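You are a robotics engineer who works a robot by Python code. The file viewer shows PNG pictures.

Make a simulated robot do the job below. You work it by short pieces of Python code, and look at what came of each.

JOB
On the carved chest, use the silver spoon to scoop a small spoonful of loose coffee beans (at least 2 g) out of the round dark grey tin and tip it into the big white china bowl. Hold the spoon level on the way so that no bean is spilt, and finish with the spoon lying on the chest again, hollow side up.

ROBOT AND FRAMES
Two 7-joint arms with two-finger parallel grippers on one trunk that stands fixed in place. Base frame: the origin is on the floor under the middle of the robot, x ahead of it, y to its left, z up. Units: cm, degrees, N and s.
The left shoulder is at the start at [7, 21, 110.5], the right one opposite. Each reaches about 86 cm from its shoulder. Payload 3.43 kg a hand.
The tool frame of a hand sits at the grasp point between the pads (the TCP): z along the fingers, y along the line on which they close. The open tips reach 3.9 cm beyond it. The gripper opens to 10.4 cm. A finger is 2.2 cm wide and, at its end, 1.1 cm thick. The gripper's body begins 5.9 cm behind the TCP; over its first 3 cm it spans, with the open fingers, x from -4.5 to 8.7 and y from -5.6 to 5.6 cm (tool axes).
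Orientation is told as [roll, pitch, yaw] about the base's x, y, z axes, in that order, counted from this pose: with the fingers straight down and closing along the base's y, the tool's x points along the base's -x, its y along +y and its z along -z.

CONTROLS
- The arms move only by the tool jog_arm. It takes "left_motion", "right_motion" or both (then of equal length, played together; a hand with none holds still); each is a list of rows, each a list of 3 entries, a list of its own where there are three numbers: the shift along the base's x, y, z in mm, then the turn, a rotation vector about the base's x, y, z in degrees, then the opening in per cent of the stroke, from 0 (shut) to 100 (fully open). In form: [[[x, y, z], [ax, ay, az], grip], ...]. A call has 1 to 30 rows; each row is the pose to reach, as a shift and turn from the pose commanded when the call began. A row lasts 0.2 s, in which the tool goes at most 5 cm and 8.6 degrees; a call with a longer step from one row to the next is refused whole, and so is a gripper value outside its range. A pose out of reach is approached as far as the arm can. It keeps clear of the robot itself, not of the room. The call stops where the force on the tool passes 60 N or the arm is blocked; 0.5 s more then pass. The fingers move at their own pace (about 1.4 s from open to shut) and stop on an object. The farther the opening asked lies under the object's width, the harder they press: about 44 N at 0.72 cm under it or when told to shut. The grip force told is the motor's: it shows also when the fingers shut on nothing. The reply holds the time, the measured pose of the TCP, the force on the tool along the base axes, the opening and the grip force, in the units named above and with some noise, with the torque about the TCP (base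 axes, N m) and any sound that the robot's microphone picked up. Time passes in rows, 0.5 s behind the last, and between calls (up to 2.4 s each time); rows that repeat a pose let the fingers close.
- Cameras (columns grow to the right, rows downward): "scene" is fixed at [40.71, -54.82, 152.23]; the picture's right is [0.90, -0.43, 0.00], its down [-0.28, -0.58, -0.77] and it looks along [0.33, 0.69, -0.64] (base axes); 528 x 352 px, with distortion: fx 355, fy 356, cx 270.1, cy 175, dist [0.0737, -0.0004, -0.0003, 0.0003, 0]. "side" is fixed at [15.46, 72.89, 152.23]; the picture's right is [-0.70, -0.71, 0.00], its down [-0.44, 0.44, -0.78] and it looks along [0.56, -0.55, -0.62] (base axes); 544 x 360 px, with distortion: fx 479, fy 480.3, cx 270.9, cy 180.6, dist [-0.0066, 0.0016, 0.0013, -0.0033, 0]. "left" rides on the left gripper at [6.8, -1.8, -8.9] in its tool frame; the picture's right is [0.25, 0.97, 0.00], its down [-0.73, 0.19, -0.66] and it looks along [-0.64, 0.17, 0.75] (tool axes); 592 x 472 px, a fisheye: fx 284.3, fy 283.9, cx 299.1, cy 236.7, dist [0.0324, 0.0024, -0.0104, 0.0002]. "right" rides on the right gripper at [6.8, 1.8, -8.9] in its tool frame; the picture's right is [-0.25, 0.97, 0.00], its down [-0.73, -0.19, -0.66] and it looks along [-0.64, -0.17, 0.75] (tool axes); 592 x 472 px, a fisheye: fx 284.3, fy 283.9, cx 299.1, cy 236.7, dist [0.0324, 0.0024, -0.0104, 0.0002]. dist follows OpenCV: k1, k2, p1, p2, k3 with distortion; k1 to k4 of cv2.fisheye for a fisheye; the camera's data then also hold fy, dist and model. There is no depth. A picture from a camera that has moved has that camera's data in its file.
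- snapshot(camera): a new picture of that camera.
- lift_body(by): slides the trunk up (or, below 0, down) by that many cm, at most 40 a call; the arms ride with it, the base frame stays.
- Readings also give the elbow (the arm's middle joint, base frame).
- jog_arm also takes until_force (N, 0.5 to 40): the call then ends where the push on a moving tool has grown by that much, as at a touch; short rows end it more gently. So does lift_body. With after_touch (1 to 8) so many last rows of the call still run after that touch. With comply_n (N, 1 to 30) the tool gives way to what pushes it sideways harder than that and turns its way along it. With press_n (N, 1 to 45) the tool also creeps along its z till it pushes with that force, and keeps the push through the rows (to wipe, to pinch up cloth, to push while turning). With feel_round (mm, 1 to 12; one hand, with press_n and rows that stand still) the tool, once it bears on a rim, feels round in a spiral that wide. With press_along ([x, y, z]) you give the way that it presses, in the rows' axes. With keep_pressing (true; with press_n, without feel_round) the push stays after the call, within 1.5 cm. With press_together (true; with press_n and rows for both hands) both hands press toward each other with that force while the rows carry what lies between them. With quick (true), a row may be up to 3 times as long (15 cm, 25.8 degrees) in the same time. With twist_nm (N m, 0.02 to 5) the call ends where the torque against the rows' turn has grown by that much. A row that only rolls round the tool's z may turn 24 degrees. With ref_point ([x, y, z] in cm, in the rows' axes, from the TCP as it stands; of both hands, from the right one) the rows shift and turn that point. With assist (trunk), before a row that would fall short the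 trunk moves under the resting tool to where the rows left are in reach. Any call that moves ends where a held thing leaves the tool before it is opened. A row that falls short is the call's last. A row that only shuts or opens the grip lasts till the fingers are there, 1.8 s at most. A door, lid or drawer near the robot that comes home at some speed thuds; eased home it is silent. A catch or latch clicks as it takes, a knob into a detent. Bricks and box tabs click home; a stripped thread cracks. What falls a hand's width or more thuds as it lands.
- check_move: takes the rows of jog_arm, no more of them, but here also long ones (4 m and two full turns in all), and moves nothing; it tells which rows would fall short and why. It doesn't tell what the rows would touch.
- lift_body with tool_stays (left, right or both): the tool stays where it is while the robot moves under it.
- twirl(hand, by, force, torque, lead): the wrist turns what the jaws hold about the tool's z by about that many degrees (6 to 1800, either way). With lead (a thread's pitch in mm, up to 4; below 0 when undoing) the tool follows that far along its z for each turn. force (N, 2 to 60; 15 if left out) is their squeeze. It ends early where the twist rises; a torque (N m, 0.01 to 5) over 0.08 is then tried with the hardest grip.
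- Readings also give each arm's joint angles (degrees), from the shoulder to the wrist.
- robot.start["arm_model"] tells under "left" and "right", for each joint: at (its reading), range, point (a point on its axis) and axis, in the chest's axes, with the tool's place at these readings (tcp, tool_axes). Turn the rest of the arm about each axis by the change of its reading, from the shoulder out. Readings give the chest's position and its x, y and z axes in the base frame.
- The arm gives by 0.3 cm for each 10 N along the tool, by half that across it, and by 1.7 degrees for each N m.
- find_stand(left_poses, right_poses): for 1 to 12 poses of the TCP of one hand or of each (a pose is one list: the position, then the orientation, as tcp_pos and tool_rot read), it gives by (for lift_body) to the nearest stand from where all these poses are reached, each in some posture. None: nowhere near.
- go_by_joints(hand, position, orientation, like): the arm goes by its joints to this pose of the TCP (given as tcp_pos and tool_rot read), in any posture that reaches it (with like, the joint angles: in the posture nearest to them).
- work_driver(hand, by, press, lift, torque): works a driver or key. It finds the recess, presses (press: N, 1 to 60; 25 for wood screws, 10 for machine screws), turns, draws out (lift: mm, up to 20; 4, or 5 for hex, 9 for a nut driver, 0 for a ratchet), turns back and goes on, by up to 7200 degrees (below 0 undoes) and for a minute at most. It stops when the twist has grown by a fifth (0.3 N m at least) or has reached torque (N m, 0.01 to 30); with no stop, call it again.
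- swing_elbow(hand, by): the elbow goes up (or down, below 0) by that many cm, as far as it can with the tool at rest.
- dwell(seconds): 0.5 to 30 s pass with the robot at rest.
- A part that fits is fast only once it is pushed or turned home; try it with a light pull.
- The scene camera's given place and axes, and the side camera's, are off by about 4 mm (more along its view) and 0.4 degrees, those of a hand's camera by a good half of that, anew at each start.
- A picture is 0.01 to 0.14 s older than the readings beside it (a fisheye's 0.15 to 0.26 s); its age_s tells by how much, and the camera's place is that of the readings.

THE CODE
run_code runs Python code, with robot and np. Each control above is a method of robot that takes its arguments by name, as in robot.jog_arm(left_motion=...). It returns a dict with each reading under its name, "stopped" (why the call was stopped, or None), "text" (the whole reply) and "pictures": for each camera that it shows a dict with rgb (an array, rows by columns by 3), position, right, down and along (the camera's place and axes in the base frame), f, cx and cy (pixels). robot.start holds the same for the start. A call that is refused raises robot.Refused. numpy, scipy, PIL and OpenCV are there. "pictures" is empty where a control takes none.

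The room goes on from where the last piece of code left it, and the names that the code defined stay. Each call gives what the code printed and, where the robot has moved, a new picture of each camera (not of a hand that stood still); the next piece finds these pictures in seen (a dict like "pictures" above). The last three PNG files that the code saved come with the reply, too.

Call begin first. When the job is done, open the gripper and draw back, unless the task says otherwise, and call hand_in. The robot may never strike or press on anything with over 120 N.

Request:
begin()

```text
The code runs in /workdir/runs/start0.
clock: 0.0
left_tcp_pos: [56.48, 24.99, 111.03]
left_tool_rot: [0.1, -0.2, 0.1]
left_force: [0.0, -0.2, 1.2]
left_wrist_torque: [0.0, 0.0, 0.01]
left_opening: 10.42
left_grip_force: 0.0
left_joint angles: [137.4, 16.4, -138.3, 67.2, -83.5, 52.3, 123.8]
left_elbow: [32.42, 28.91, 134.64]
right_tcp_pos: [42.52, -13.76, 125.4]
right_tool_rot: [0.0, 0.0, -0.1]
right_force: [-0.3, 0.5, 0.6]
right_wrist_torque: [0.01, 0.01, 0.01]
right_opening: 10.39
right_grip_force: 0.1
right_joint angles: [164.7, 3.8, -141.3, 81.3, -84.1, 77.4, 133.2]
right_elbow: [18.68, -21.53, 144.18]
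trunk travel left (down, up): [-60.0, 34.0]
chest position: [0.4, 0.13, 110.92]
chest axes: [[1.0, -0.0002, -0.0037], [0.0002, 1.0, -0.0005], [0.0037, 0.0005, 1.0]]
at 0 s; pictures: scene, right, left, side
```

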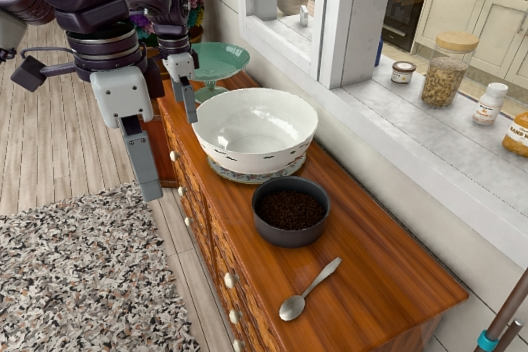

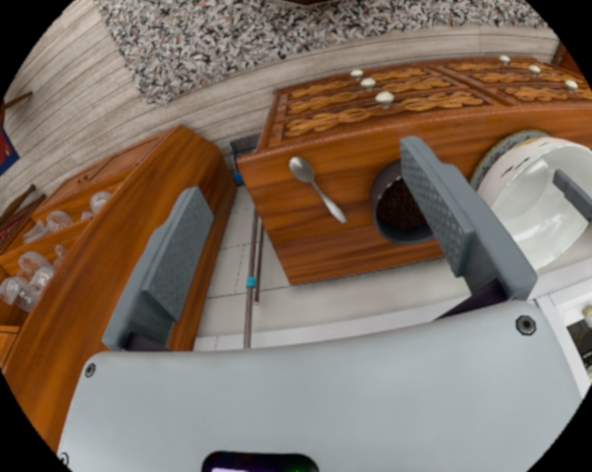

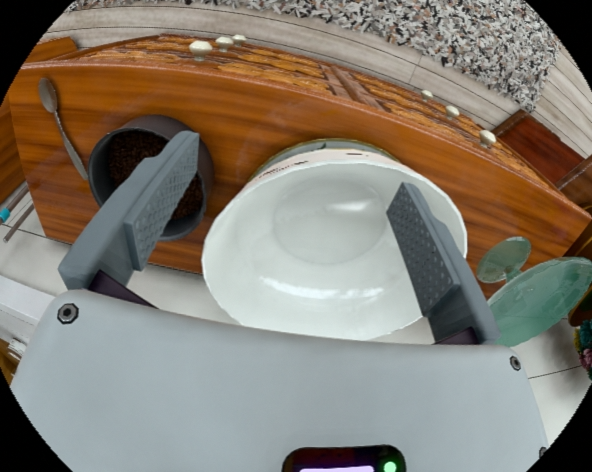

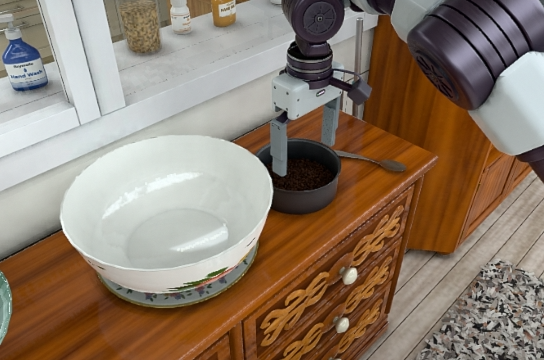

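```python
import cv2, numpy as np
from PIL import Image
S=robot.start
print(S.keys())
for k,v in S['pictures'].items():
    print(k,{a:(b if a!='rgb' else b.shape) for a,b in v.items()})
print(S['arm_model'])
def up(p,name,box=None,s=3):
    im=p['rgb']
    if box is not None:
        x0,y0,x1,y1=box; im=im[y0:y1,x0:x1]
    Image.fromarray(im).resize((im.shape[1]*s,im.shape[0]*s),Image.BICUBIC).save(name)
up(S['pictures']['scene'],'a.png',(170,70,480,350),4)
up(S['pictures']['side'],'b.png',(200,100,460,260),5)
up(S['pictures']['right'],'c.png',(220,110,480,300),5)
```

```text
dict_keys(['stopped', 'text', 'clock', 'left_tcp_pos', 'left_tool_rot', 'left_force', 'left_wrist_torque', 'left_opening', 'left_grip_force', 'left_joint angles', 'left_elbow', 'right_tcp_pos', 'right_tool_rot', 'right_force', 'right_wrist_torque', 'right_opening', 'right_grip_force', 'right_joint angles', 'right_elbow', 'trunk travel left (down, up)', 'chest position', 'chest axes', 'pictures', 'arm_model'])
scene {'position': array([ 40.71, -54.82, 152.23]), 'right': array([ 0.9021, -0.4315,  0.    ]), 'down': array([-0.2758, -0.5766, -0.7691]), 'along': array([ 0.3319,  0.6938, -0.6391]), 'f': 355.0, 'cx': 270.1, 'cy': 175.0, 'fy': 356.0, 'dist': array([ 0.0737, -0.0004, -0.0003,  0.0003,  0.    ]), 'model': 'radial', 'age_s': 0.048, 'rgb': (352, 528, 3)}
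right {'position': array([ 35.57, -12.12, 134.27]), 'right': array([ 2.555e-01,  9.668e-01, -3.000e-04]), 'down': array([ 0.7293, -0.1925,  0.6566]), 'along': array([ 0.6347, -0.168 , -0.7542]), 'f': 284.3, 'cx': 299.1, 'cy': 236.7, 'fy': 283.9, 'dist': array([ 0.0324,  0.0024, -0.0104,  0.0002]), 'model': 'fisheye', 'age_s': 0.227, 'rgb': (472, 592, 3)}
left {'position': array([ 49.66,  23.17, 120.14]), 'right': array([-0.253 ,  0.9675, -0.0016]), 'down': array([0.7289, 0.1917, 0.6573]), 'along': array([ 0.6362,  0.1651, -0.7537]), 'f': 284.3, 'cx': 299.1, 'cy': 236.7, 'fy': 283.9, 'dist': array([ 0.0324,  0.0024, -0.0104,  0.0002]), 'model': 'fisheye', 'age_s': 0.202, 'rgb': (472, 592, 3)}
side {'position': array([ 15.46,  72.89, 152.23]), 'right': array([-0.7011, -0.7131,  0.    ]), 'down': array([-0.4431,  0.4357, -0.7835]), 'along': array([ 0.5587, -0.5493, -0.6215]), 'f': 479.0, 'cx': 270.9, 'cy': 180.6, 'fy': 480.3, 'dist': array([-0.0066,  0.0016,  0.0013, -0.0033,  0.    ]), 'model': 'radial', 'age_s': 0.027, 'rgb': (360, 544, 3)}
{'left': {'at': [137.41, 16.42, -138.29, 67.21, -83.54, 52.34, 123.78], 'range': [[-66.0, 170.0], [-23.0, 147.0], [-147.0, 147.0], [2.0, 144.0], [-84.0, 84.0], [-115.0, 115.0], [-172.0, 172.0]], 'point': [[6.59, 13.83, -0.34], [6.59, 20.9, -0.34], [13.48, 23.9, 7.21], [31.6, 28.99, 23.73], [52.16, 19.84, 24.76], [55.53, 24.82, 20.16], [55.58, 24.83, 14.66]], 'axis': [[0.0, -1.0, -0.0005], [-0.7388, -0.0003, 0.674], [-0.6465, -0.2823, -0.7088], [0.3493, 0.7164, -0.604], [-0.3333, -0.5074, -0.7946], [-0.8309, 0.5564, -0.0068], [-0.0085, -0.0004, 1.0]], 'slides': [False, False, False, False, False, False, False], 'tcp': [55.7, 24.83, 0.22], 'tool_axes': [[-1.0, 0.0006, -0.0085], [0.0006, 1.0, 0.0004], [0.0085, 0.0004, -1.0]]}, 'right': {'at':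 [164.68, 3.79, -141.33, 81.27, -84.08, 77.43, 133.16], 'range': [[-66.0, 170.0], [-23.0, 147.0], [-147.0, 147.0], [2.0, 144.0], [-84.0, 84.0], [-115.0, 115.0], [-172.0, 172.0]], 'point': [[6.59, -13.94, -0.36], [6.59, -21.01, -0.36], [9.36, -21.72, 9.9], [18.15, -21.48, 33.35], [36.32, -8.44, 35.97], [41.38, -13.84, 34.36], [41.43, -13.83, 28.86]], 'axis': [[0.0, -1.0, -0.0005], [0.9654, 0.0001, -0.2607], [0.2601, -0.0666, 0.9633], [-0.5898, 0.779, 0.2131], [0.141, -0.1605, 0.9769], [0.7301, 0.6833, 0.0069], [0.0079, 0.0016, -1.0]], 'slides': [False, False, False, False, False, False, False], 'tcp': [41.54, -13.81, 14.41], 'tool_axes': [[-1.0, 0.0011, -0.0079], [0.0011, 1.0, 0.0016], [0.0079, 0.0016, -1.0]]}}
at 0 s; pictures: a.png, b.png, c.png
```

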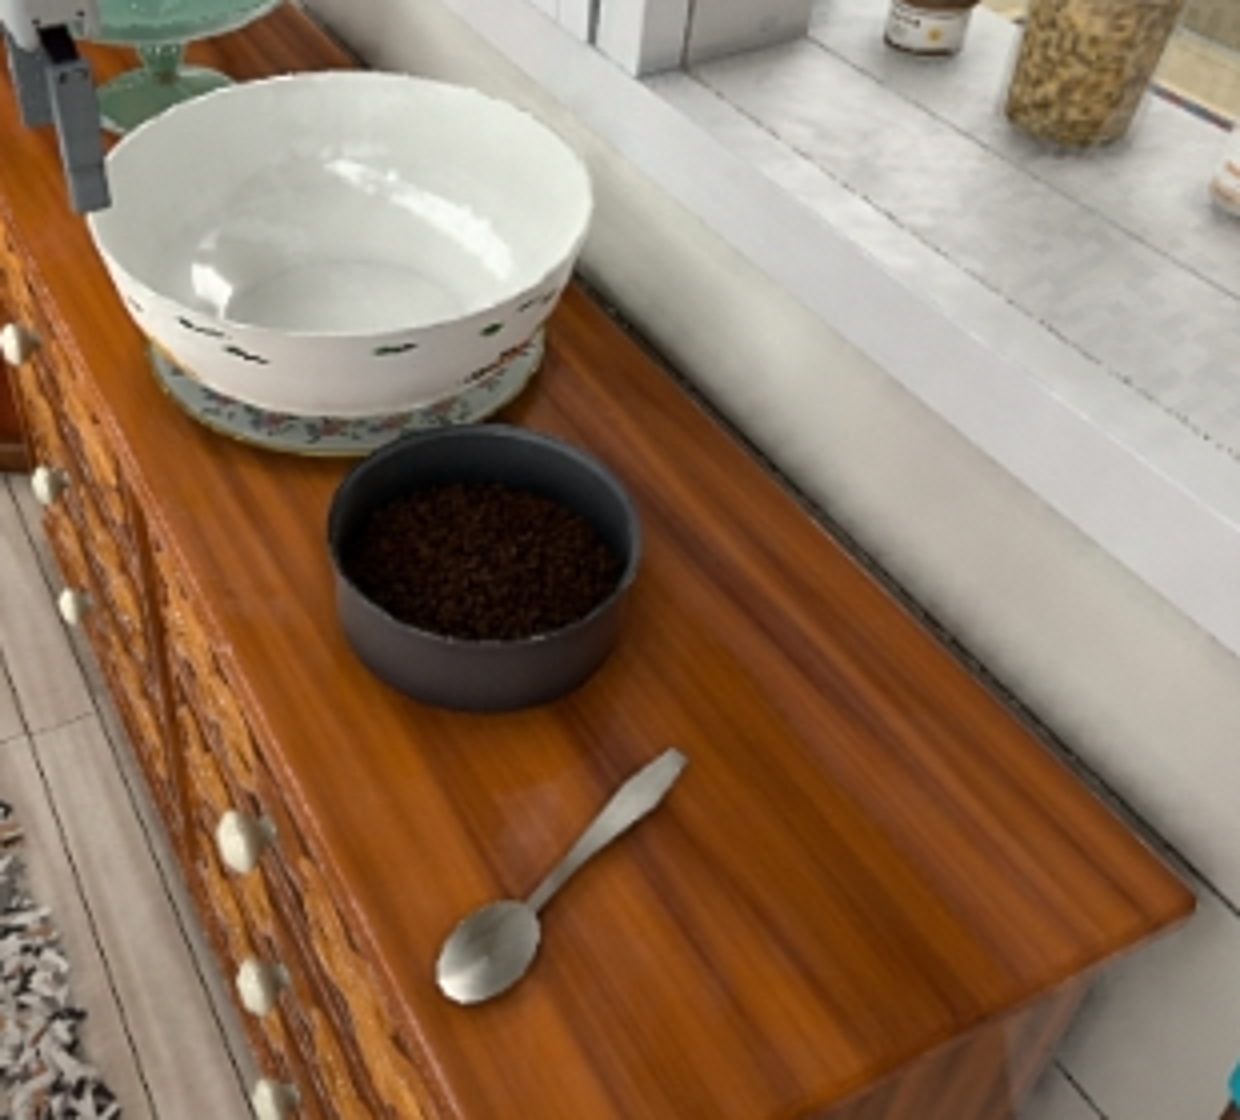

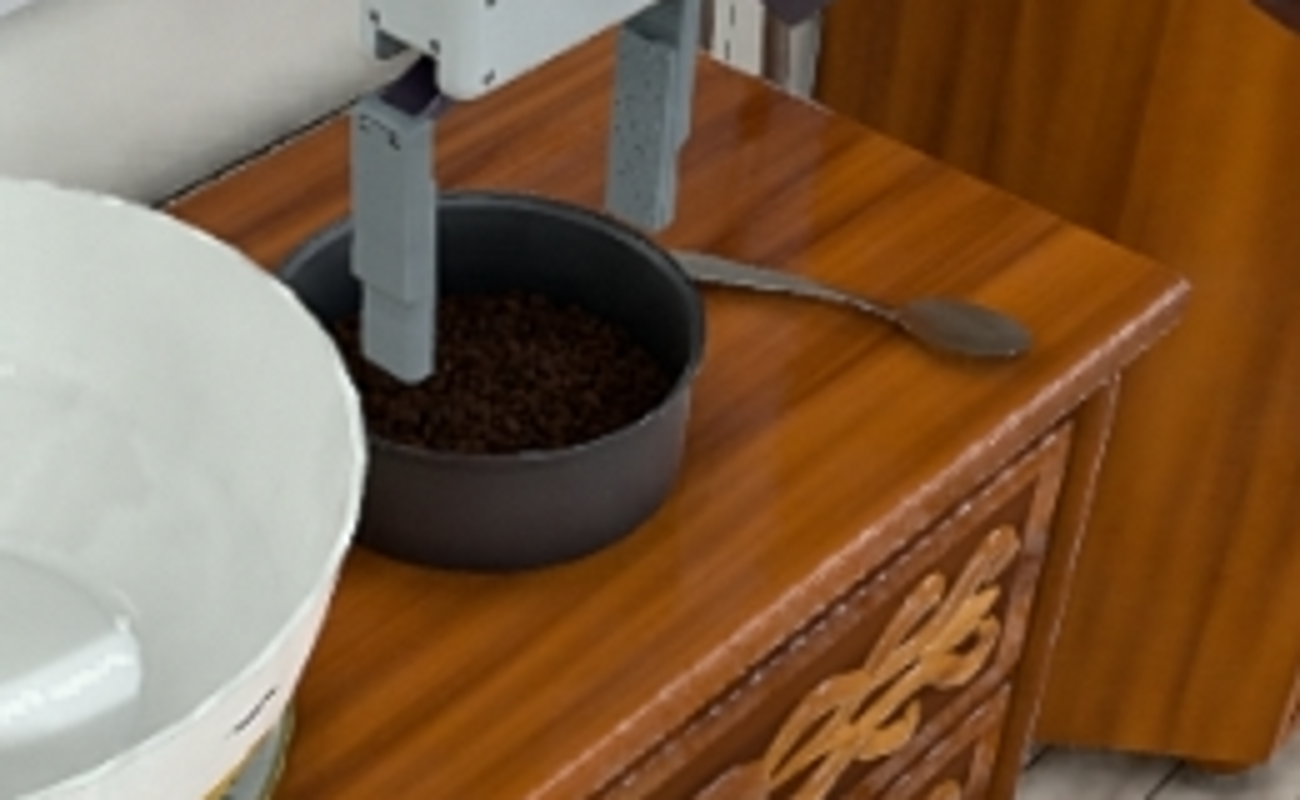

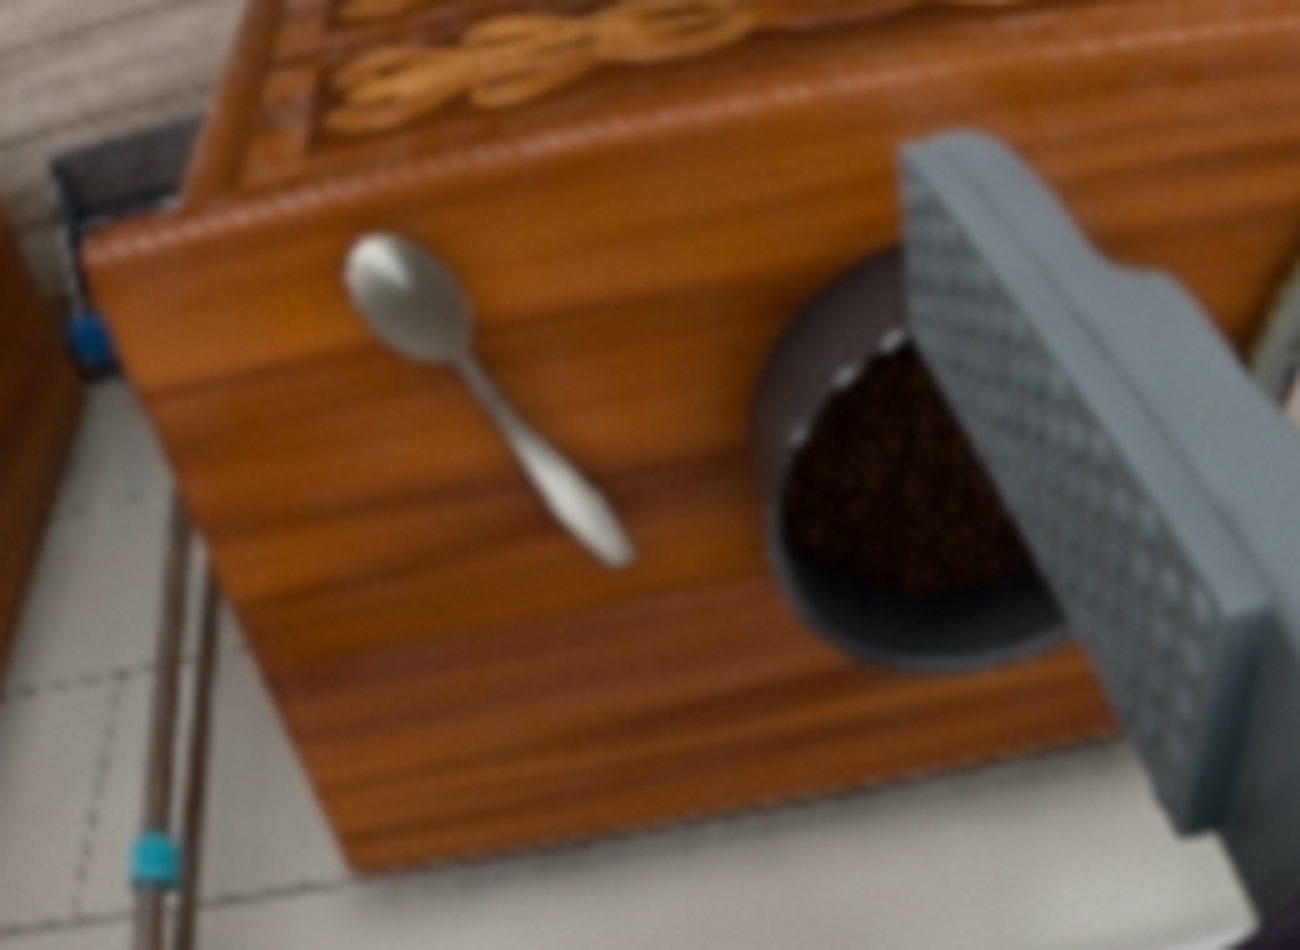

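```python
from scipy.spatial.transform import Rotation as Rot
from scipy.optimize import least_squares
np.set_printoptions(precision=2,suppress=True,linewidth=150)
def KD(p): return np.array([[p['f'],0,p['cx']],[0,p.get('fy',p['f']),p['cy']],[0,0,1.]]),np.array(p['dist'],float)
def CR(p): return np.array([p['right'],p['down'],p['along']],float)
def ray(p,uv):
    K,D=KD(p); a=np.array(uv,float).reshape(-1,1,2)
    n=(cv2.fisheye.undistortPoints(a,K,D) if p['model']=='fisheye' else cv2.undistortPoints(a,K,D)).reshape(-1,2)
    d=np.c_[n,np.ones(len(n))]@CR(p); d/=np.linalg.norm(d,axis=1)[:,None]
    return d[0] if np.ndim(uv)==1 else d
def proj(p,X):
    K,D=KD(p); c=(np.array(X,float).reshape(-1,3)-p['position'])@CR(p).T
    if p['model']=='fisheye':
        r=np.hypot(c[:,0],c[:,1]); th=np.arctan2(r,c[:,2]); td=th*(1+D[0]*th**2+D[1]*th**4+D[2]*th**6+D[3]*th**8)
        uv=np.c_[K[0,0]*td*c[:,0]/np.maximum(r,1e-9)+K[0,2],K[1,1]*td*c[:,1]/np.maximum(r,1e-9)+K[1,2]]
    else:
        uv=cv2.projectPoints(c.reshape(-1,1,3),np.zeros(3),np.zeros(3),K,D)[0].reshape(-1,2)
    return uv[0] if np.ndim(X)==1 else uv
def onz(p,uv,z):
    d=ray(p,uv); o=p['position']
    return o+d*((z-o[2])/d[...,2])[...,None]
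def tri(obs):
    A=np.zeros((3,3));b=np.zeros(3)
    for p,uv in obs:
        d=ray(p,uv);M=np.eye(3)-np.outer(d,d);A+=M;b+=M@p['position']
    X=np.linalg.solve(A,b)
    return X,[np.round(proj(p,X)-uv,1) for p,uv in obs]
P0=S['pictures']
sc,sd,rt,lf=P0['scene'],P0['side'],P0['right'],P0['left']
def A(x,y): return (170+x/4-.5,70+y/4-.5)
def B(x,y): return (200+x/5-.5,100+y/5-.5)
def C(x,y): return (220+x/5-.5,110+y/5-.5)
print('tip',tri([(sc,A(455,1000)),(sd,B(1030,345)),(rt,C(365,238))]))
print('neck',tri([(sc,A(531,904)),(sd,B(897,317)),(rt,C(460,358))]))
print('end',tri([(sc,A(680,753)),(rt,C(626,560))]))
print('corner near',tri([(sd,B(1188,283)),(rt,C(85,245))]))
print('corner far',tri([(sc,A(1195,903)),(rt,C(355,873))]))
```

```text
tip (array([ 60.56, -20.1 ,  78.66]), [array([ 0.4, -0.4]), array([1.1, 0.9]), array([0.4, 1.1])])
neck (array([ 66.97, -17.28,  78.88]), [array([0.7, 0.6]), array([ 0.7, -0.2]), array([ 1.3, -0.3])])
end (array([ 80.32, -12.15,  78.99]), [array([-0.3,  0.5]), array([0.3, 0.5])])
corner near (array([ 58.15, -32.16,  77.69]), [array([1.5, 1.1]), array([0.9, 1.9])])
corner far (array([101.54, -32.28,  77.79]), [array([-0.2,  0.5]), array([0.2, 0.4])])
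at 0 s; pictures: none, as the robot has not moved
```

```python
def fitcircle(obs,x0):
    def res(v):
        out=[]
        for p,uvs in obs:
            X=onz(p,np.array(uvs),v[2]); out+=list(np.hypot(X[:,0]-v[0],X[:,1]-v[1])-v[3])
        return out
    r=least_squares(res,x0); return r.x,np.round(r.fun,2)
tin=fitcircle([(sc,[A(329,525),A(640,540),A(490,424),A(500,642),A(400,615),A(590,613),A(590,458),A(380,455)]),
 (sd,[B(500,192),B(704,320),B(500,458),B(640,425),B(640,230),B(300,250),B(380,443)]),
 (rt,[C(775,520),C(930,672),C(845,378),C(820,625),C(1050,635)])],[75,0,86,9])
print(tin)
bowl=fitcircle([(sc,[A(88,210),A(592,190),A(370,71),A(330,336),A(200,315),A(500,305),A(200,97),A(520,103)]),
 (sd,[(60,212),(170,135),(272,190),(160,270),(230,250),(100,156)]),(lf,[(202,262),(330,163),(466,235),(250,184),(235,320)])],[78,28,95,17])
print(bowl)
beans=fitcircle([(sc,[A(480,483),A(400,497),A(560,500),A(610,545),A(355,540)]),(sd,[B(500,293),B(600,312),B(660,365)]),(rt,[C(930,597),C(830,570),C(1020,570)])],[75,0,82,9]);print(beans)
print(onz(sc,A(490,712),77.7),onz(sd,B(500,570),77.7))
for u in [A(100,395),A(420,1050),A(570,275),A(1195,903)]: print(onz(sc,u,77.7))
```

```text
(array([75.48,  5.07, 85.84, 10.3 ]), array([ 0.16,  0.03,  0.37, -0.02, -0.45, -0.24,  0.08, -0.18,  0.31, -0.35,  0.01, -0.14,  0.21,  0.27,  0.38,  0.36,  0.03,  0.26,  0.07, -1.16]))
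(array([79.53, 37.17, 93.82, 19.98]), array([ 0.18, -0.18,  0.44,  0.16,  0.13,  0.15,  0.14,  0.63, -0.3 , -0.53, -0.32, -0.03,  0.09, -0.19,  0.13, -0.27, -0.58,  0.45, -0.1 ]))
(array([75.64,  5.38, 80.38,  9.9 ]), array([ 0.03,  0.24,  0.24,  0.01, -0.16, -0.2 ,  0.32, -0.21,  0.08,  0.17, -0.51]))
[71.77 -3.25 77.7 ] [69.16 10.85 77.7 ]
[58.09 40.2  77.7 ]
[ 57.77 -21.32  77.7 ]
[102.82  38.68  77.7 ]
[101.76 -32.19  77.7 ]
at 0 s; pictures: none, as the robot has not moved
```

```python
R0=np.diag([-1.,1,-1])
def Rm(rpy): return Rot.from_euler('xyz',rpy,degrees=True).as_matrix()@R0
def rpy(R): return Rot.from_matrix(R@R0).as_euler('xyz',degrees=True)
last=dict(S)
def upd(r):
    for k,v in r.items():
        if k!='pictures': last[k]=v
    return r
def pose(h): return np.array(last[h+'_tcp_pos'],float),Rm(last[h+'_tool_rot'])
GR={'left':100,'right':100}
def rows_for(h,poses,g=None):
    p0,Ra=pose(h); g=GR[h] if g is None else g
    return [[list(map(float,(np.array(p)-p0)*10)),list(map(float,Rot.from_matrix(R@Ra.T).as_rotvec(degrees=True))),float(g)] for p,R in poses]
def interp(p0,Ra,p1,Rb,step=3.,astep=6.,smooth=True,nmin=1):
    rv=Rot.from_matrix(Rb@Ra.T).as_rotvec(); k=1.5 if smooth else 1
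    n=int(max(nmin,np.ceil(k*np.linalg.norm(p1-p0)/step),np.ceil(k*np.degrees(np.linalg.norm(rv))/astep)))
    t=np.arange(1,n+1)/n
    if smooth: t=3*t**2-2*t**3
    return [(p0+(p1-p0)*s,Rot.from_rotvec(rv*s).as_matrix()@Ra) for s in t]
def rep(h):
    print(h,'pos',last[h+'_tcp_pos'],'rot',last[h+'_tool_rot'],'F',last[h+'_force'],'T',last[h+'_wrist_torque'],'open',last[h+'_opening'],'gf',last[h+'_grip_force'],'\n   q',last[h+'_joint angles'],'elbow',last[h+'_elbow'],'stopped',last['stopped'],'t',last['clock'])
def play(h,poses,g=None,**kw):
    if g is not None: GR[h]=g
    r=None
    for i in range(0,len(poses),30):
        r=upd(robot.jog_arm(**{h+'_motion':rows_for(h,poses[i:i+30])},**kw))
        if r['stopped']: print('STOP',r['stopped']); break
    return r
def move(h,p=None,R=None,g=None,step=4.,astep=8.,smooth=True,**kw):
    p0,Ra=pose(h); p=p0 if p is None else np.array(p,float); R=Ra if R is None else (Rm(R) if np.ndim(R)==1 else R)
    r=play(h,interp(p0,Ra,p,R,step,astep,smooth),g,**kw); rep(h); return r
def snap(c):
    r=robot.snapshot(camera=c); return r['pictures'][c]
# sill front top edge: line along y
for name,p,uv in [('sc',sc,(400,124)),('sc',sc,(528,197)),('sd',sd,(0,160)),('sd',sd,(260,62))]:
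    d=ray(p,uv)
    print(name,[ (p['position']+d*(x-p['position'][0])/d[0]).round(1) for x in (95,100,103)])
for ps in ([76.5,-13.7,82,0,0,202],[76.5,-13.7,82]+list(rpy(Rot.from_euler('z',202,degrees=True).as_matrix()@Rm([0,-20,0]))),[75,-6,90,0,45,90],[75,-8,85,0,0,90],[76,22,102,0,0,90]):
    print(ps, robot.find_stand(right_poses=[[float(a) for a in ps]])['text'])
```

```text
sc [array([ 95. ,  -6.6, 110.9]), array([100. ,  -2.2, 107.1]), array([103. ,   0.5, 104.9])]
sc [array([ 95. , -34.4, 113. ]), array([100. , -32.5, 109.4]), array([103. , -31.3, 107.2])]
sd [array([ 95. ,  59.3, 104.2]), array([100. ,  58.4, 101.2]), array([103. ,  57.9,  99.4])]
sd [array([ 95. ,  -1.6, 102.5]), array([100. ,  -6.3,  99.4]), array([103. ,  -9.1,  97.5])]
[76.5, -13.7, 82, 0, 0, 202] by: None
[76.5, -13.7, 82, np.float64(0.0), np.float64(-19.99999999999999), np.float64(-158.0)] by: None
[75, -6, 90, 0, 45, 90] by: None
[75, -8, 85, 0, 0, 90] by: None
[76, 22, 102, 0, 0, 90] by: None
at 0 s; pictures: scene, side
```

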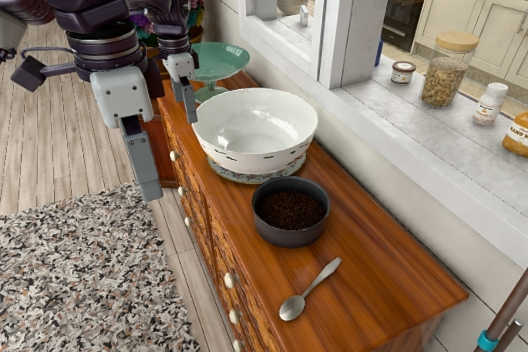

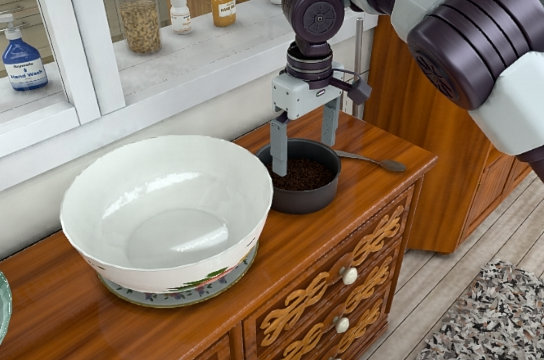

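```python
AM=S['arm_model']
CP0=np.array(S['chest position']);CA0=np.array(S['chest axes'])
def fk(h,q,dz=0,pts=False):
    m=AM[h];R=np.eye(3);t=np.zeros(3);PP=[]
    for i in range(7):
        a=np.array(m['axis'][i]);a=a/np.linalg.norm(a);p=np.array(m['point'][i])
        PP.append(R@p+t)
        Ri=Rot.from_rotvec(a*np.radians(q[i]-m['at'][i])).as_matrix()
        t=R@(p-Ri@p)+t;R=R@Ri
    W=CA0.T; o=CP0+[0,0,dz]
    pos=W@(R@np.array(m['tcp'])+t)+o; Rt=W@R@np.array(m['tool_axes']).T
    if pts: return pos,Rt,np.array([W@x+o for x in PP])
    return pos,Rt
print(fk('right',AM['right']['at'],pts=True))
def ik(h,p,R,q0=None,dz=None,margin=3,tries=1,w=0.002):
    m=AM[h];rg=np.array(m['range']);lo=rg[:,0]+margin;hi=rg[:,1]-margin
    best=None
    for k in range(tries):
        qs=np.clip(np.array(m['at'] if q0 is None else q0,float),lo+.1,hi-.1) if k==0 else lo+(hi-lo)*np.random.rand(7)
        def res(v):
            pp,RR=fk(h,v[:7],v[7] if dz is None else dz)
            return np.r_[pp-p,Rot.from_matrix(RR@R.T).as_rotvec()*30,w*(v[:7]-qs)]
        r=least_squares(res,np.r_[qs,0],bounds=(np.r_[lo,-45],np.r_[hi,30]),max_nfev=60)
        e=np.linalg.norm(r.fun[:6])
        if best is None or e<best[0]: best=(e,r.x)
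        if e<0.05: break
    return best
def Rz(a): return Rot.from_euler('z',a,degrees=True).as_matrix()
for x in (72,76.5):
  for pit in (0,-10,-20,-30):
    R=Rm([0,pit,22]);e,v=ik('right',np.array([x,-13.7,82]),R,tries=3)
    print(x,pit,R[:,2],round(e,2),v.round(0),robot.find_stand(right_poses=[[x,-13.7,82,0,pit,22]])['text'])
```

```text
(array([ 41.99, -13.68, 125.18]), array([[-1.,  0.,  0.],
       [ 0.,  1.,  0.],
       [-0.,  0., -1.]]), array([[  6.99, -13.81, 110.54],
       [  6.98, -20.88, 110.55],
       [  9.79, -21.59, 120.8 ],
       [ 18.67, -21.34, 144.21],
       [ 36.85,  -8.3 , 146.76],
       [ 41.9 , -13.7 , 145.13],
       [ 41.93, -13.69, 139.63]]))
72 0 [ 0.  0. -1.] 0.02 [ 79.  -7.  -2.  17.  10. -96. -25.  -5.] by: None
72 -10 [ 0.16  0.07 -0.98] 0.01 [ 101.   -3. -144.   30.  -54.   49.  116.   -6.] by: -10.0
72 -20 [ 0.32  0.13 -0.94] 0.0 [ 123.    3. -144.   45.  -49.   51.  125.  -25.] by: -10.0
72 -30 [ 0.46  0.19 -0.87] 0.0 [ 132.    6. -141.   47.  -47.   49.  127.  -35.] by: -10.0
76.5 0 [ 0.  0. -1.] 3.5 [ 85.  -6.  -1.  11.  -0. -92. -16.  -9.] by: None
76.5 -10 [ 0.16  0.07 -0.98] 0.74 [ 85.  -5.   2.  11.  -0. -85. -17.  -9.] by: None
76.5 -20 [ 0.32  0.13 -0.94] 0.01 [ 100.   -2. -144.   24.  -44.   47.  120.   -9.] by: None
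76.5 -30 [ 0.46  0.19 -0.87] 0.0 [ 121.    3. -143.   39.  -40.   47.  128.  -27.] by: -10.0
at 0 s; pictures: scene, side
```

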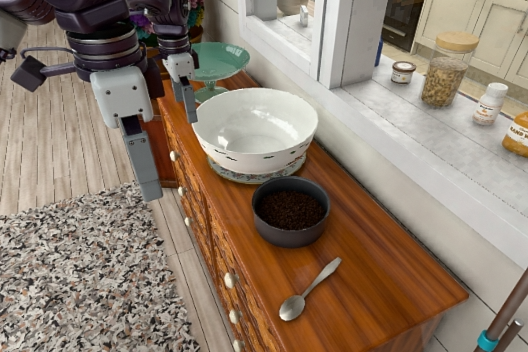

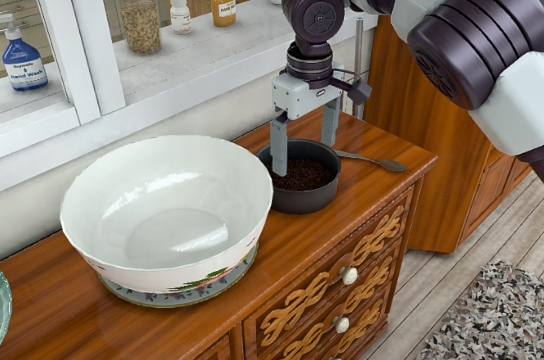

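```python
move('left',[42,32,112],[0,0,0])
r=upd(robot.lift_body(by=-10)); rep('left'); rep('right'); print(last['chest position'])
print(robot.check_move(right_motion=rows_for('right',[(np.array([62,-19,97.]),Rm([0,0,22]))]))['text'])
```

```text
left pos [41.76, 31.81, 112.06] rot [0.0, -0.1, 0.0] F [-0.9, -0.9, 0.1] T [0.0, 0.06, 0.0] open 10.42 gf 0.1 
   q [158.6, 39.5, -137.4, 106.7, -83.2, 46.4, 138.1] elbow [19.42, 41.9, 136.54] stopped None t 2.5
left pos [41.82, 31.73, 102.05] rot [0.1, -0.1, 0.0] F [0.8, 0.6, 0.0] T [-0.04, 0.01, 0.01] open 10.42 gf 0.0 
   q [159.1, 39.1, -138.4, 106.7, -82.3, 46.8, 138.3] elbow [19.37, 41.47, 126.59] stopped None t 4.3
right pos [42.43, -13.63, 115.48] rot [0.0, 0.0, -0.1] F [0.3, -0.3, -0.1] T [0.02, -0.01, 0.02] open 10.39 gf 0.0 
   q [164.6, 3.6, -141.7, 81.0, -84.2, 77.6, 132.7] elbow [18.81, -21.19, 134.11] stopped None t 4.3
[0.2, 0.11, 100.88]
every row is in reach
at 4 s; pictures: scene, right, left, side
```

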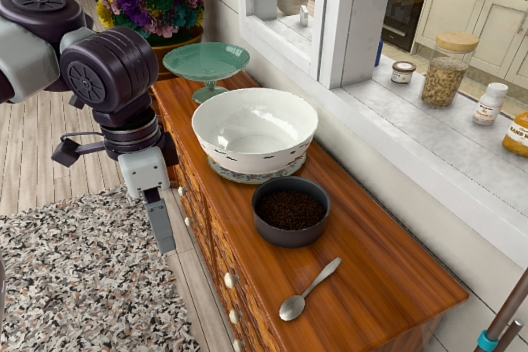

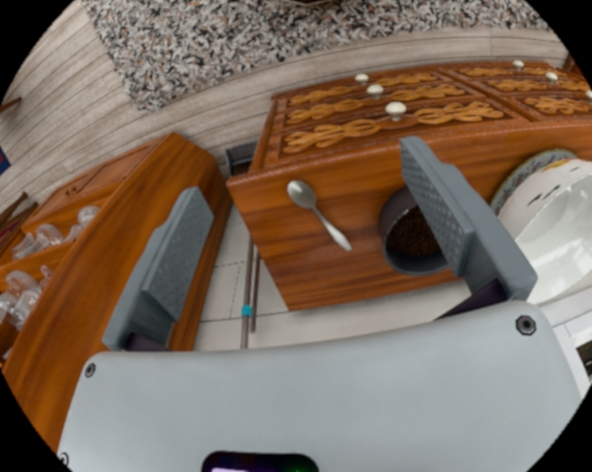

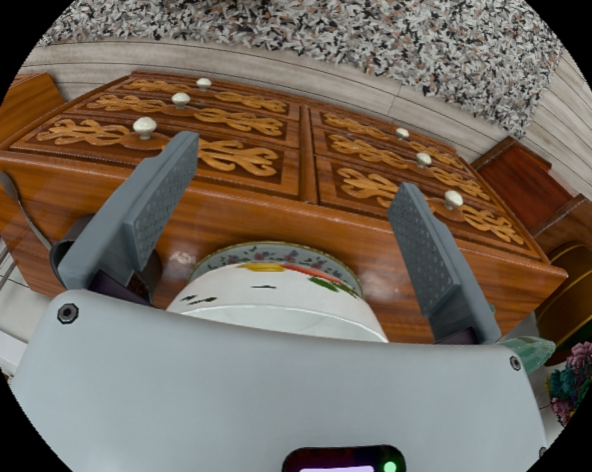

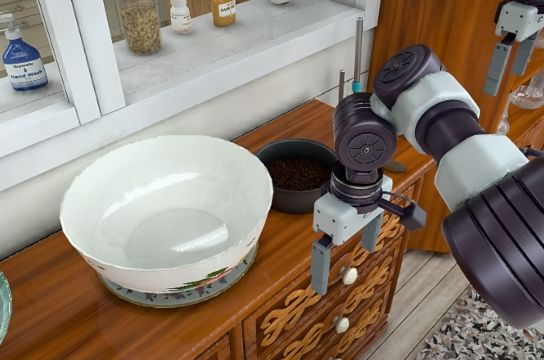

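```python
V={}
V['sc0']=seen['scene'];V['sd0']=seen['side']
move('left',[38,38,98],[0,0,0])
move('right',[60,-19,100],[0,0,22]); V['r1']=snap('right')
move('right',[64,-18.5,88],[0,0,22]); V['r2']=snap('right')
up(V['r1'],'a.png',(180,60,480,340),4)
up(V['r2'],'b.png',(180,60,480,340),4)
```

```text
left pos [37.99, 37.97, 97.79] rot [-0.3, 0.1, -0.1] F [-0.2, 0.4, -0.3] T [0.02, -0.03, 0.04] open 10.42 gf 0.1 
   q [165.2, 49.9, -146.7, 114.7, -83.3, 40.3, 134.2] elbow [15.49, 46.86, 123.13] stopped None t 5.8
right pos [59.86, -19.03, 99.88] rot [0.2, 0.0, 21.7] F [-1.1, 0.5, 0.1] T [-0.01, -0.03, -0.02] open 10.39 gf 0.0 
   q [133.6, 5.3, -145.7, 58.3, -75.3, 61.7, 106.8] elbow [34.46, -22.8, 123.11] stopped None t 9.0
right pos [64.11, -18.76, 88.05] rot [-0.2, 0.1, 22.3] F [-0.2, 0.9, -0.2] T [-0.02, -0.03, 0.01] open 10.39 gf 0.1 
   q [119.0, 7.2, -139.1, 54.9, -69.3, 48.4, 111.7] elbow [38.87, -23.6, 115.55] stopped None t 10.6
at 11 s; pictures: scene, right, left, side, a.png, b.png
```

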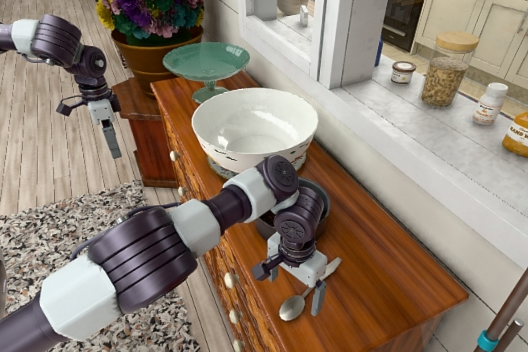

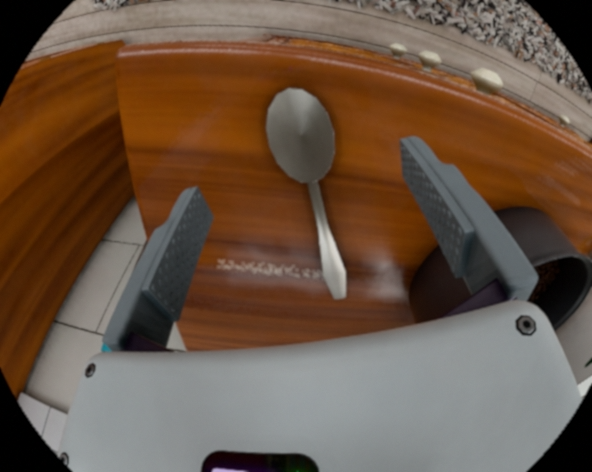

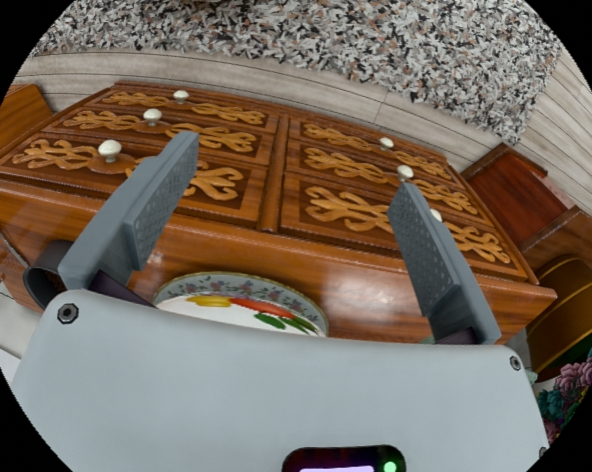

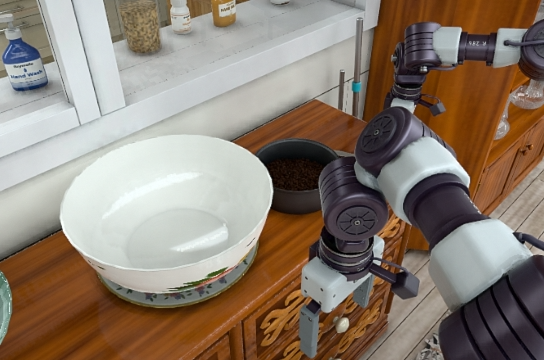

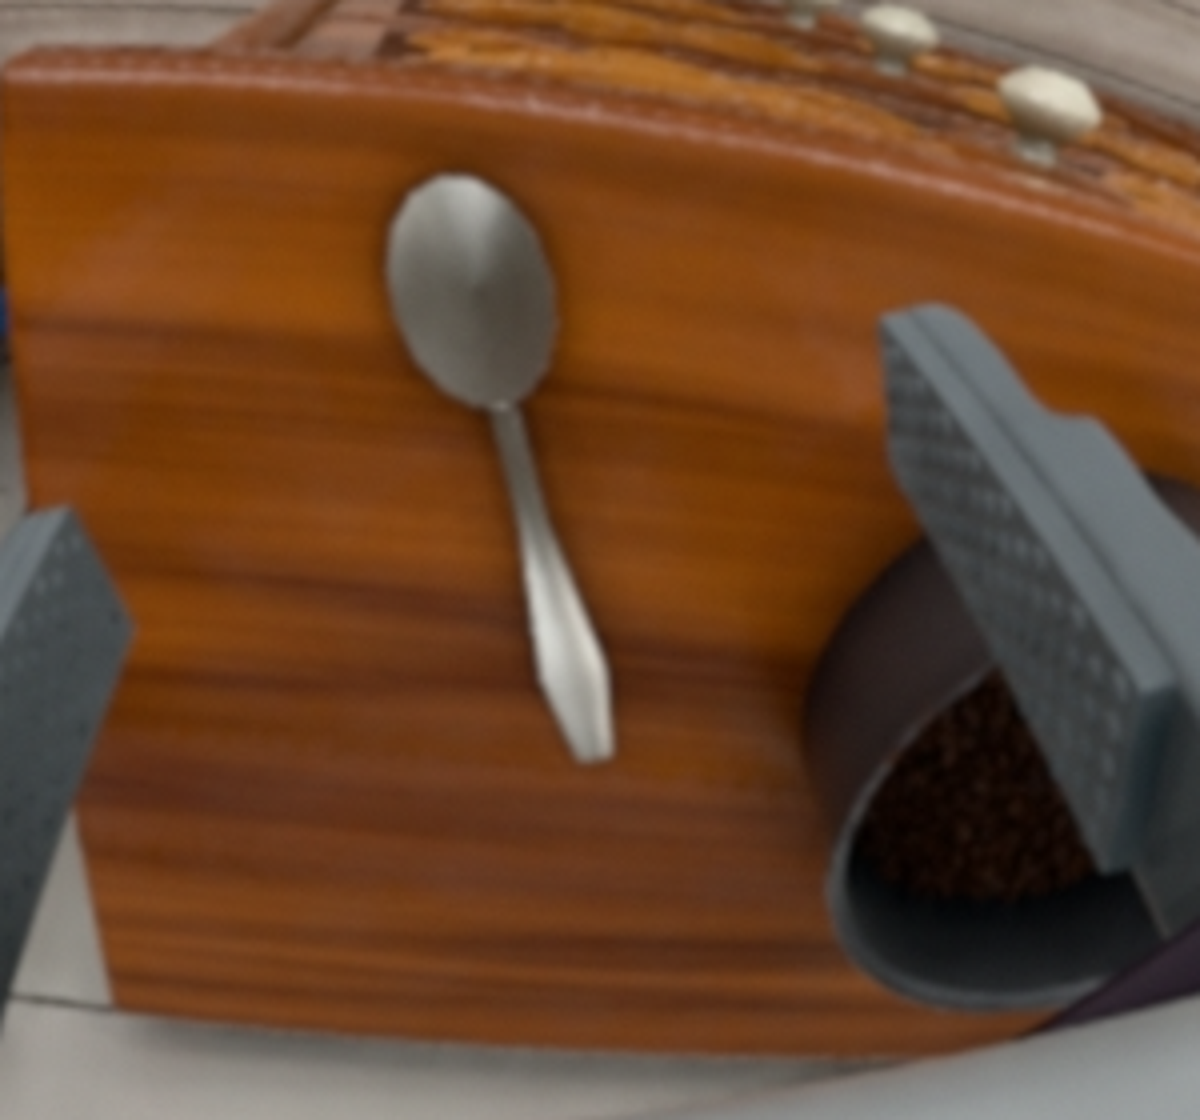

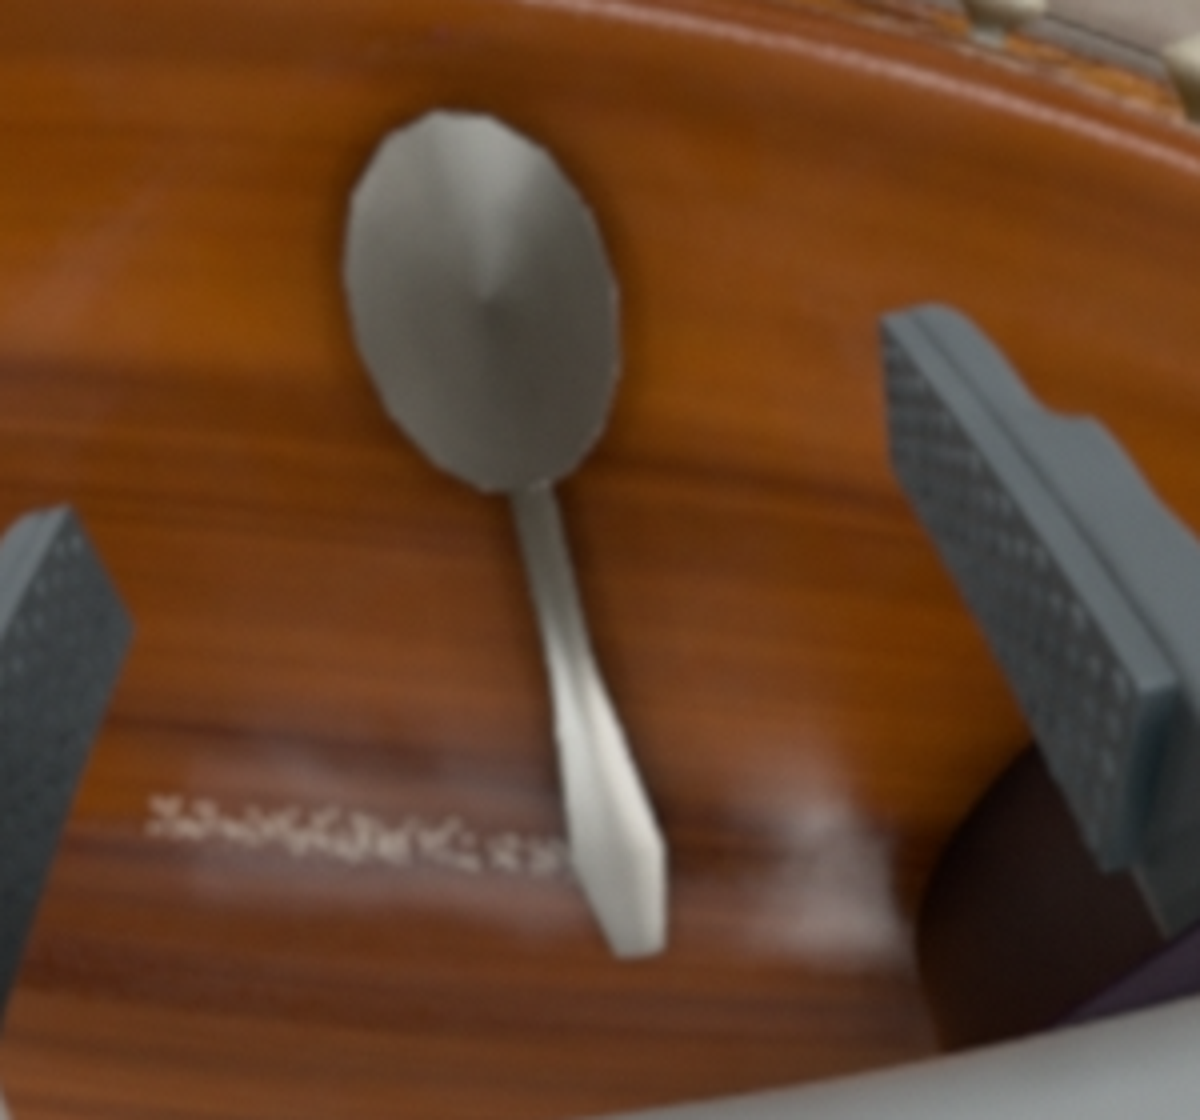

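```python
def D(x,y): return (180+x/4-.5,60+y/4-.5)
print('cabinet foot',onz(sd,(408,250),0),onz(sd,(455,252),0))
move('right',[66,-24,86],[0,0,100]); V['r3']=snap('right')
up(V['r3'],'a.png',(100,60,500,340),3)
for n,a,b in [('tip',(452,173),(462,110)),('neck',(505,405),(533,485)),('wideL',(538,675),(573,858)),('wideR',(607,663),(664,843)),('endL',(580,763),(617,957)),('endR',(613,757),(663,948)),('apex',(474,285),(488,300)),('bL',(386,275),(344,275)),('bR',(556,295),(619,297))]:
    print(n,tri([(V['r1'],D(*a)),(V['r2'],D(*b))]))
```

```text
cabinet foot [ 76.21 -70.27   0.  ] [ 61.24 -83.8    0.  ]
right pos [65.91, -23.91, 86.07] rot [0.3, -0.2, 100.2] F [-0.3, -0.8, 0.0] T [0.02, -0.02, 0.0] open 10.39 gf 0.1 
   q [114.8, 8.0, -146.7, 45.7, -67.2, 53.8, 26.0] elbow [40.36, -24.36, 113.08] stopped None t 13.8
tip (array([ 61.06, -19.51,  76.35]), [array([0.8, 0.1]), array([-1.3, -0.1])])
neck (array([ 66.51, -17.45,  80.  ]), [array([ 0.1, -0. ]), array([-0.2,  0. ])])
wideL (array([ 76.36, -14.91,  79.51]), [array([ 0.6, -0.2]), array([-0.9,  0.2])])
wideR (array([ 75.8 , -12.74,  79.27]), [array([-0.1,  0. ]), array([ 0.1, -0. ])])
endL (array([ 80.84, -12.7 ,  78.85]), [array([-0., -0.]), array([-0., -0.])])
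endR (array([ 80.59, -11.48,  78.64]), [array([ 0.1, -0. ]), array([-0.1,  0. ])])
apex (array([ 59.61, -19.19,  89.89]), [array([-0.4,  0.4]), array([ 1.1, -0.9])])
bL (array([ 64.14, -21.15,  77.13]), [array([-0. ,  0.3]), array([-0. , -0.5])])
bR (array([ 63.36, -16.47,  79.04]), [array([-0. , -0.8]), array([0. , 1.4])])
at 14 s; pictures: scene, right, side, a.png
```

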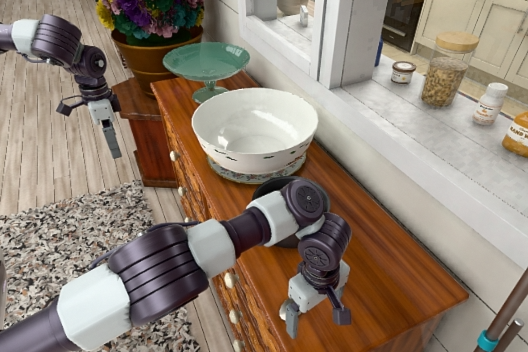

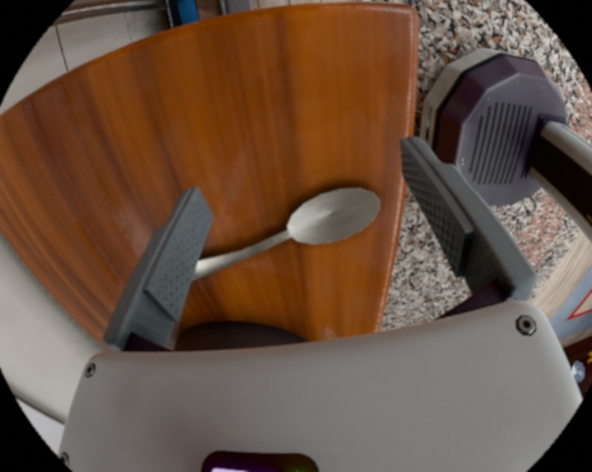

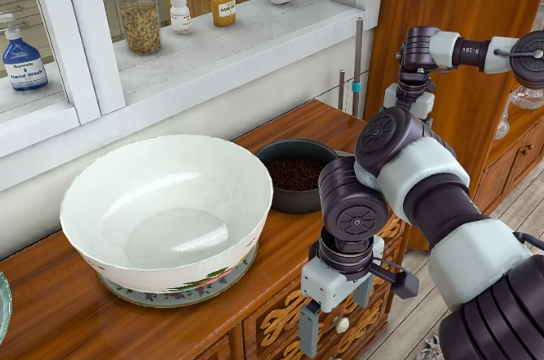

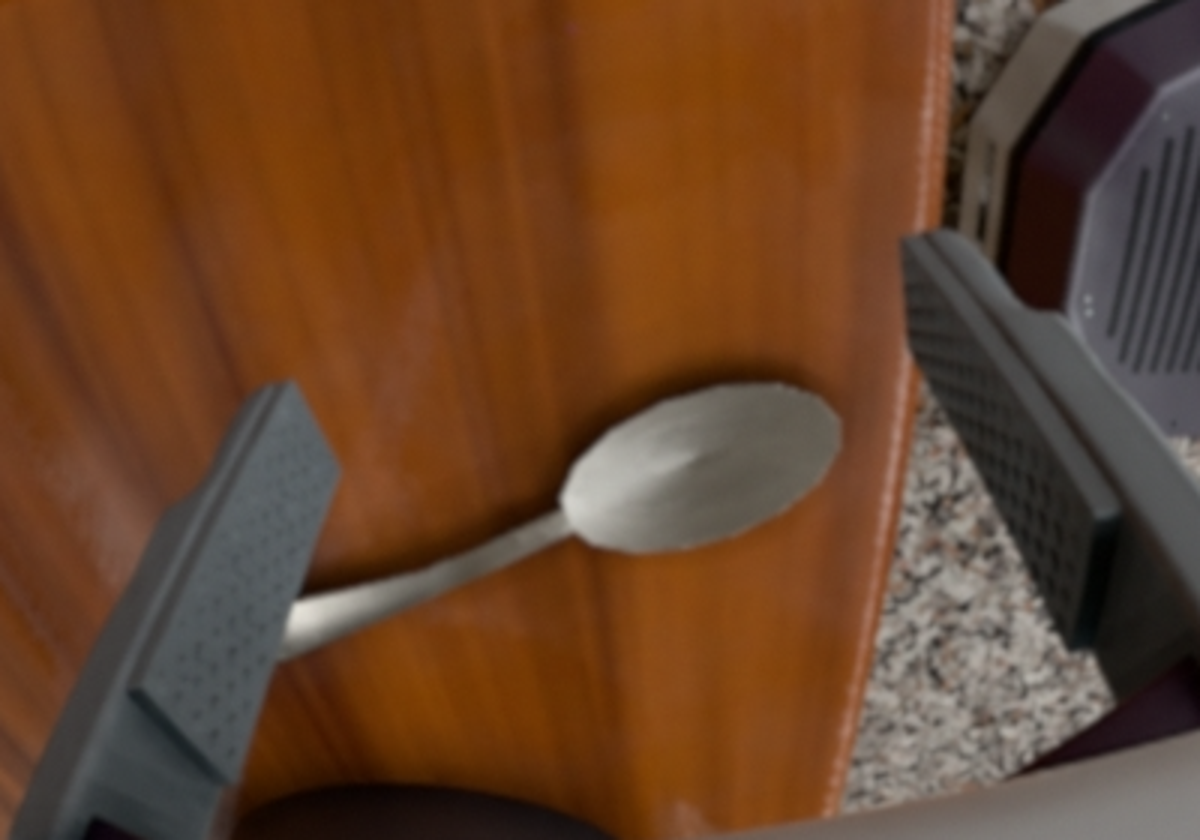

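```python
def E(x,y): return (100+x/3-.5,60+y/3-.5)
for n,a,b,c in [('tip',(452,173),(462,110),(840,425)),('neck',(505,405),(533,485),(565,520)),('apex',(474,285),(488,300),(692,457))]:
    print(n,tri([(V['r1'],D(*a)),(V['r2'],D(*b)),(V['r3'],E(*c))]))
move('right',[70,-22,87],Rot.from_rotvec([0,-np.radians(10),0]).as_matrix()@Rm([0,0,112])); V['r4']=snap('right')
up(V['r4'],'a.png',(100,60,500,340),3)
```

```text
tip (array([ 60.51, -19.56,  78.61]), [array([0.6, 0.2]), array([-1.8, -1.9]), array([-1.2,  0.9])])
neck (array([ 67.16, -17.32,  78.72]), [array([0.2, 0.3]), array([-0.5, -0.8]), array([-0.2,  0.3])])
apex (array([ 63.89, -18.6 ,  78.11]), [array([0.3, 1. ]), array([-0.4, -1.3]), array([ 0.3, -0.2])])
right pos [69.81, -21.94, 86.9] rot [-9.5, 3.6, 111.5] F [-0.9, 0.2, 0.3] T [0.02, 0.02, -0.01] open 10.39 gf 0.0 
   q [114.0, 9.2, -137.1, 44.9, -64.9, 40.7, 17.4] elbow [40.1, -24.5, 112.8] stopped None t 14.8
at 15 s; pictures: scene, right, side, a.png
```

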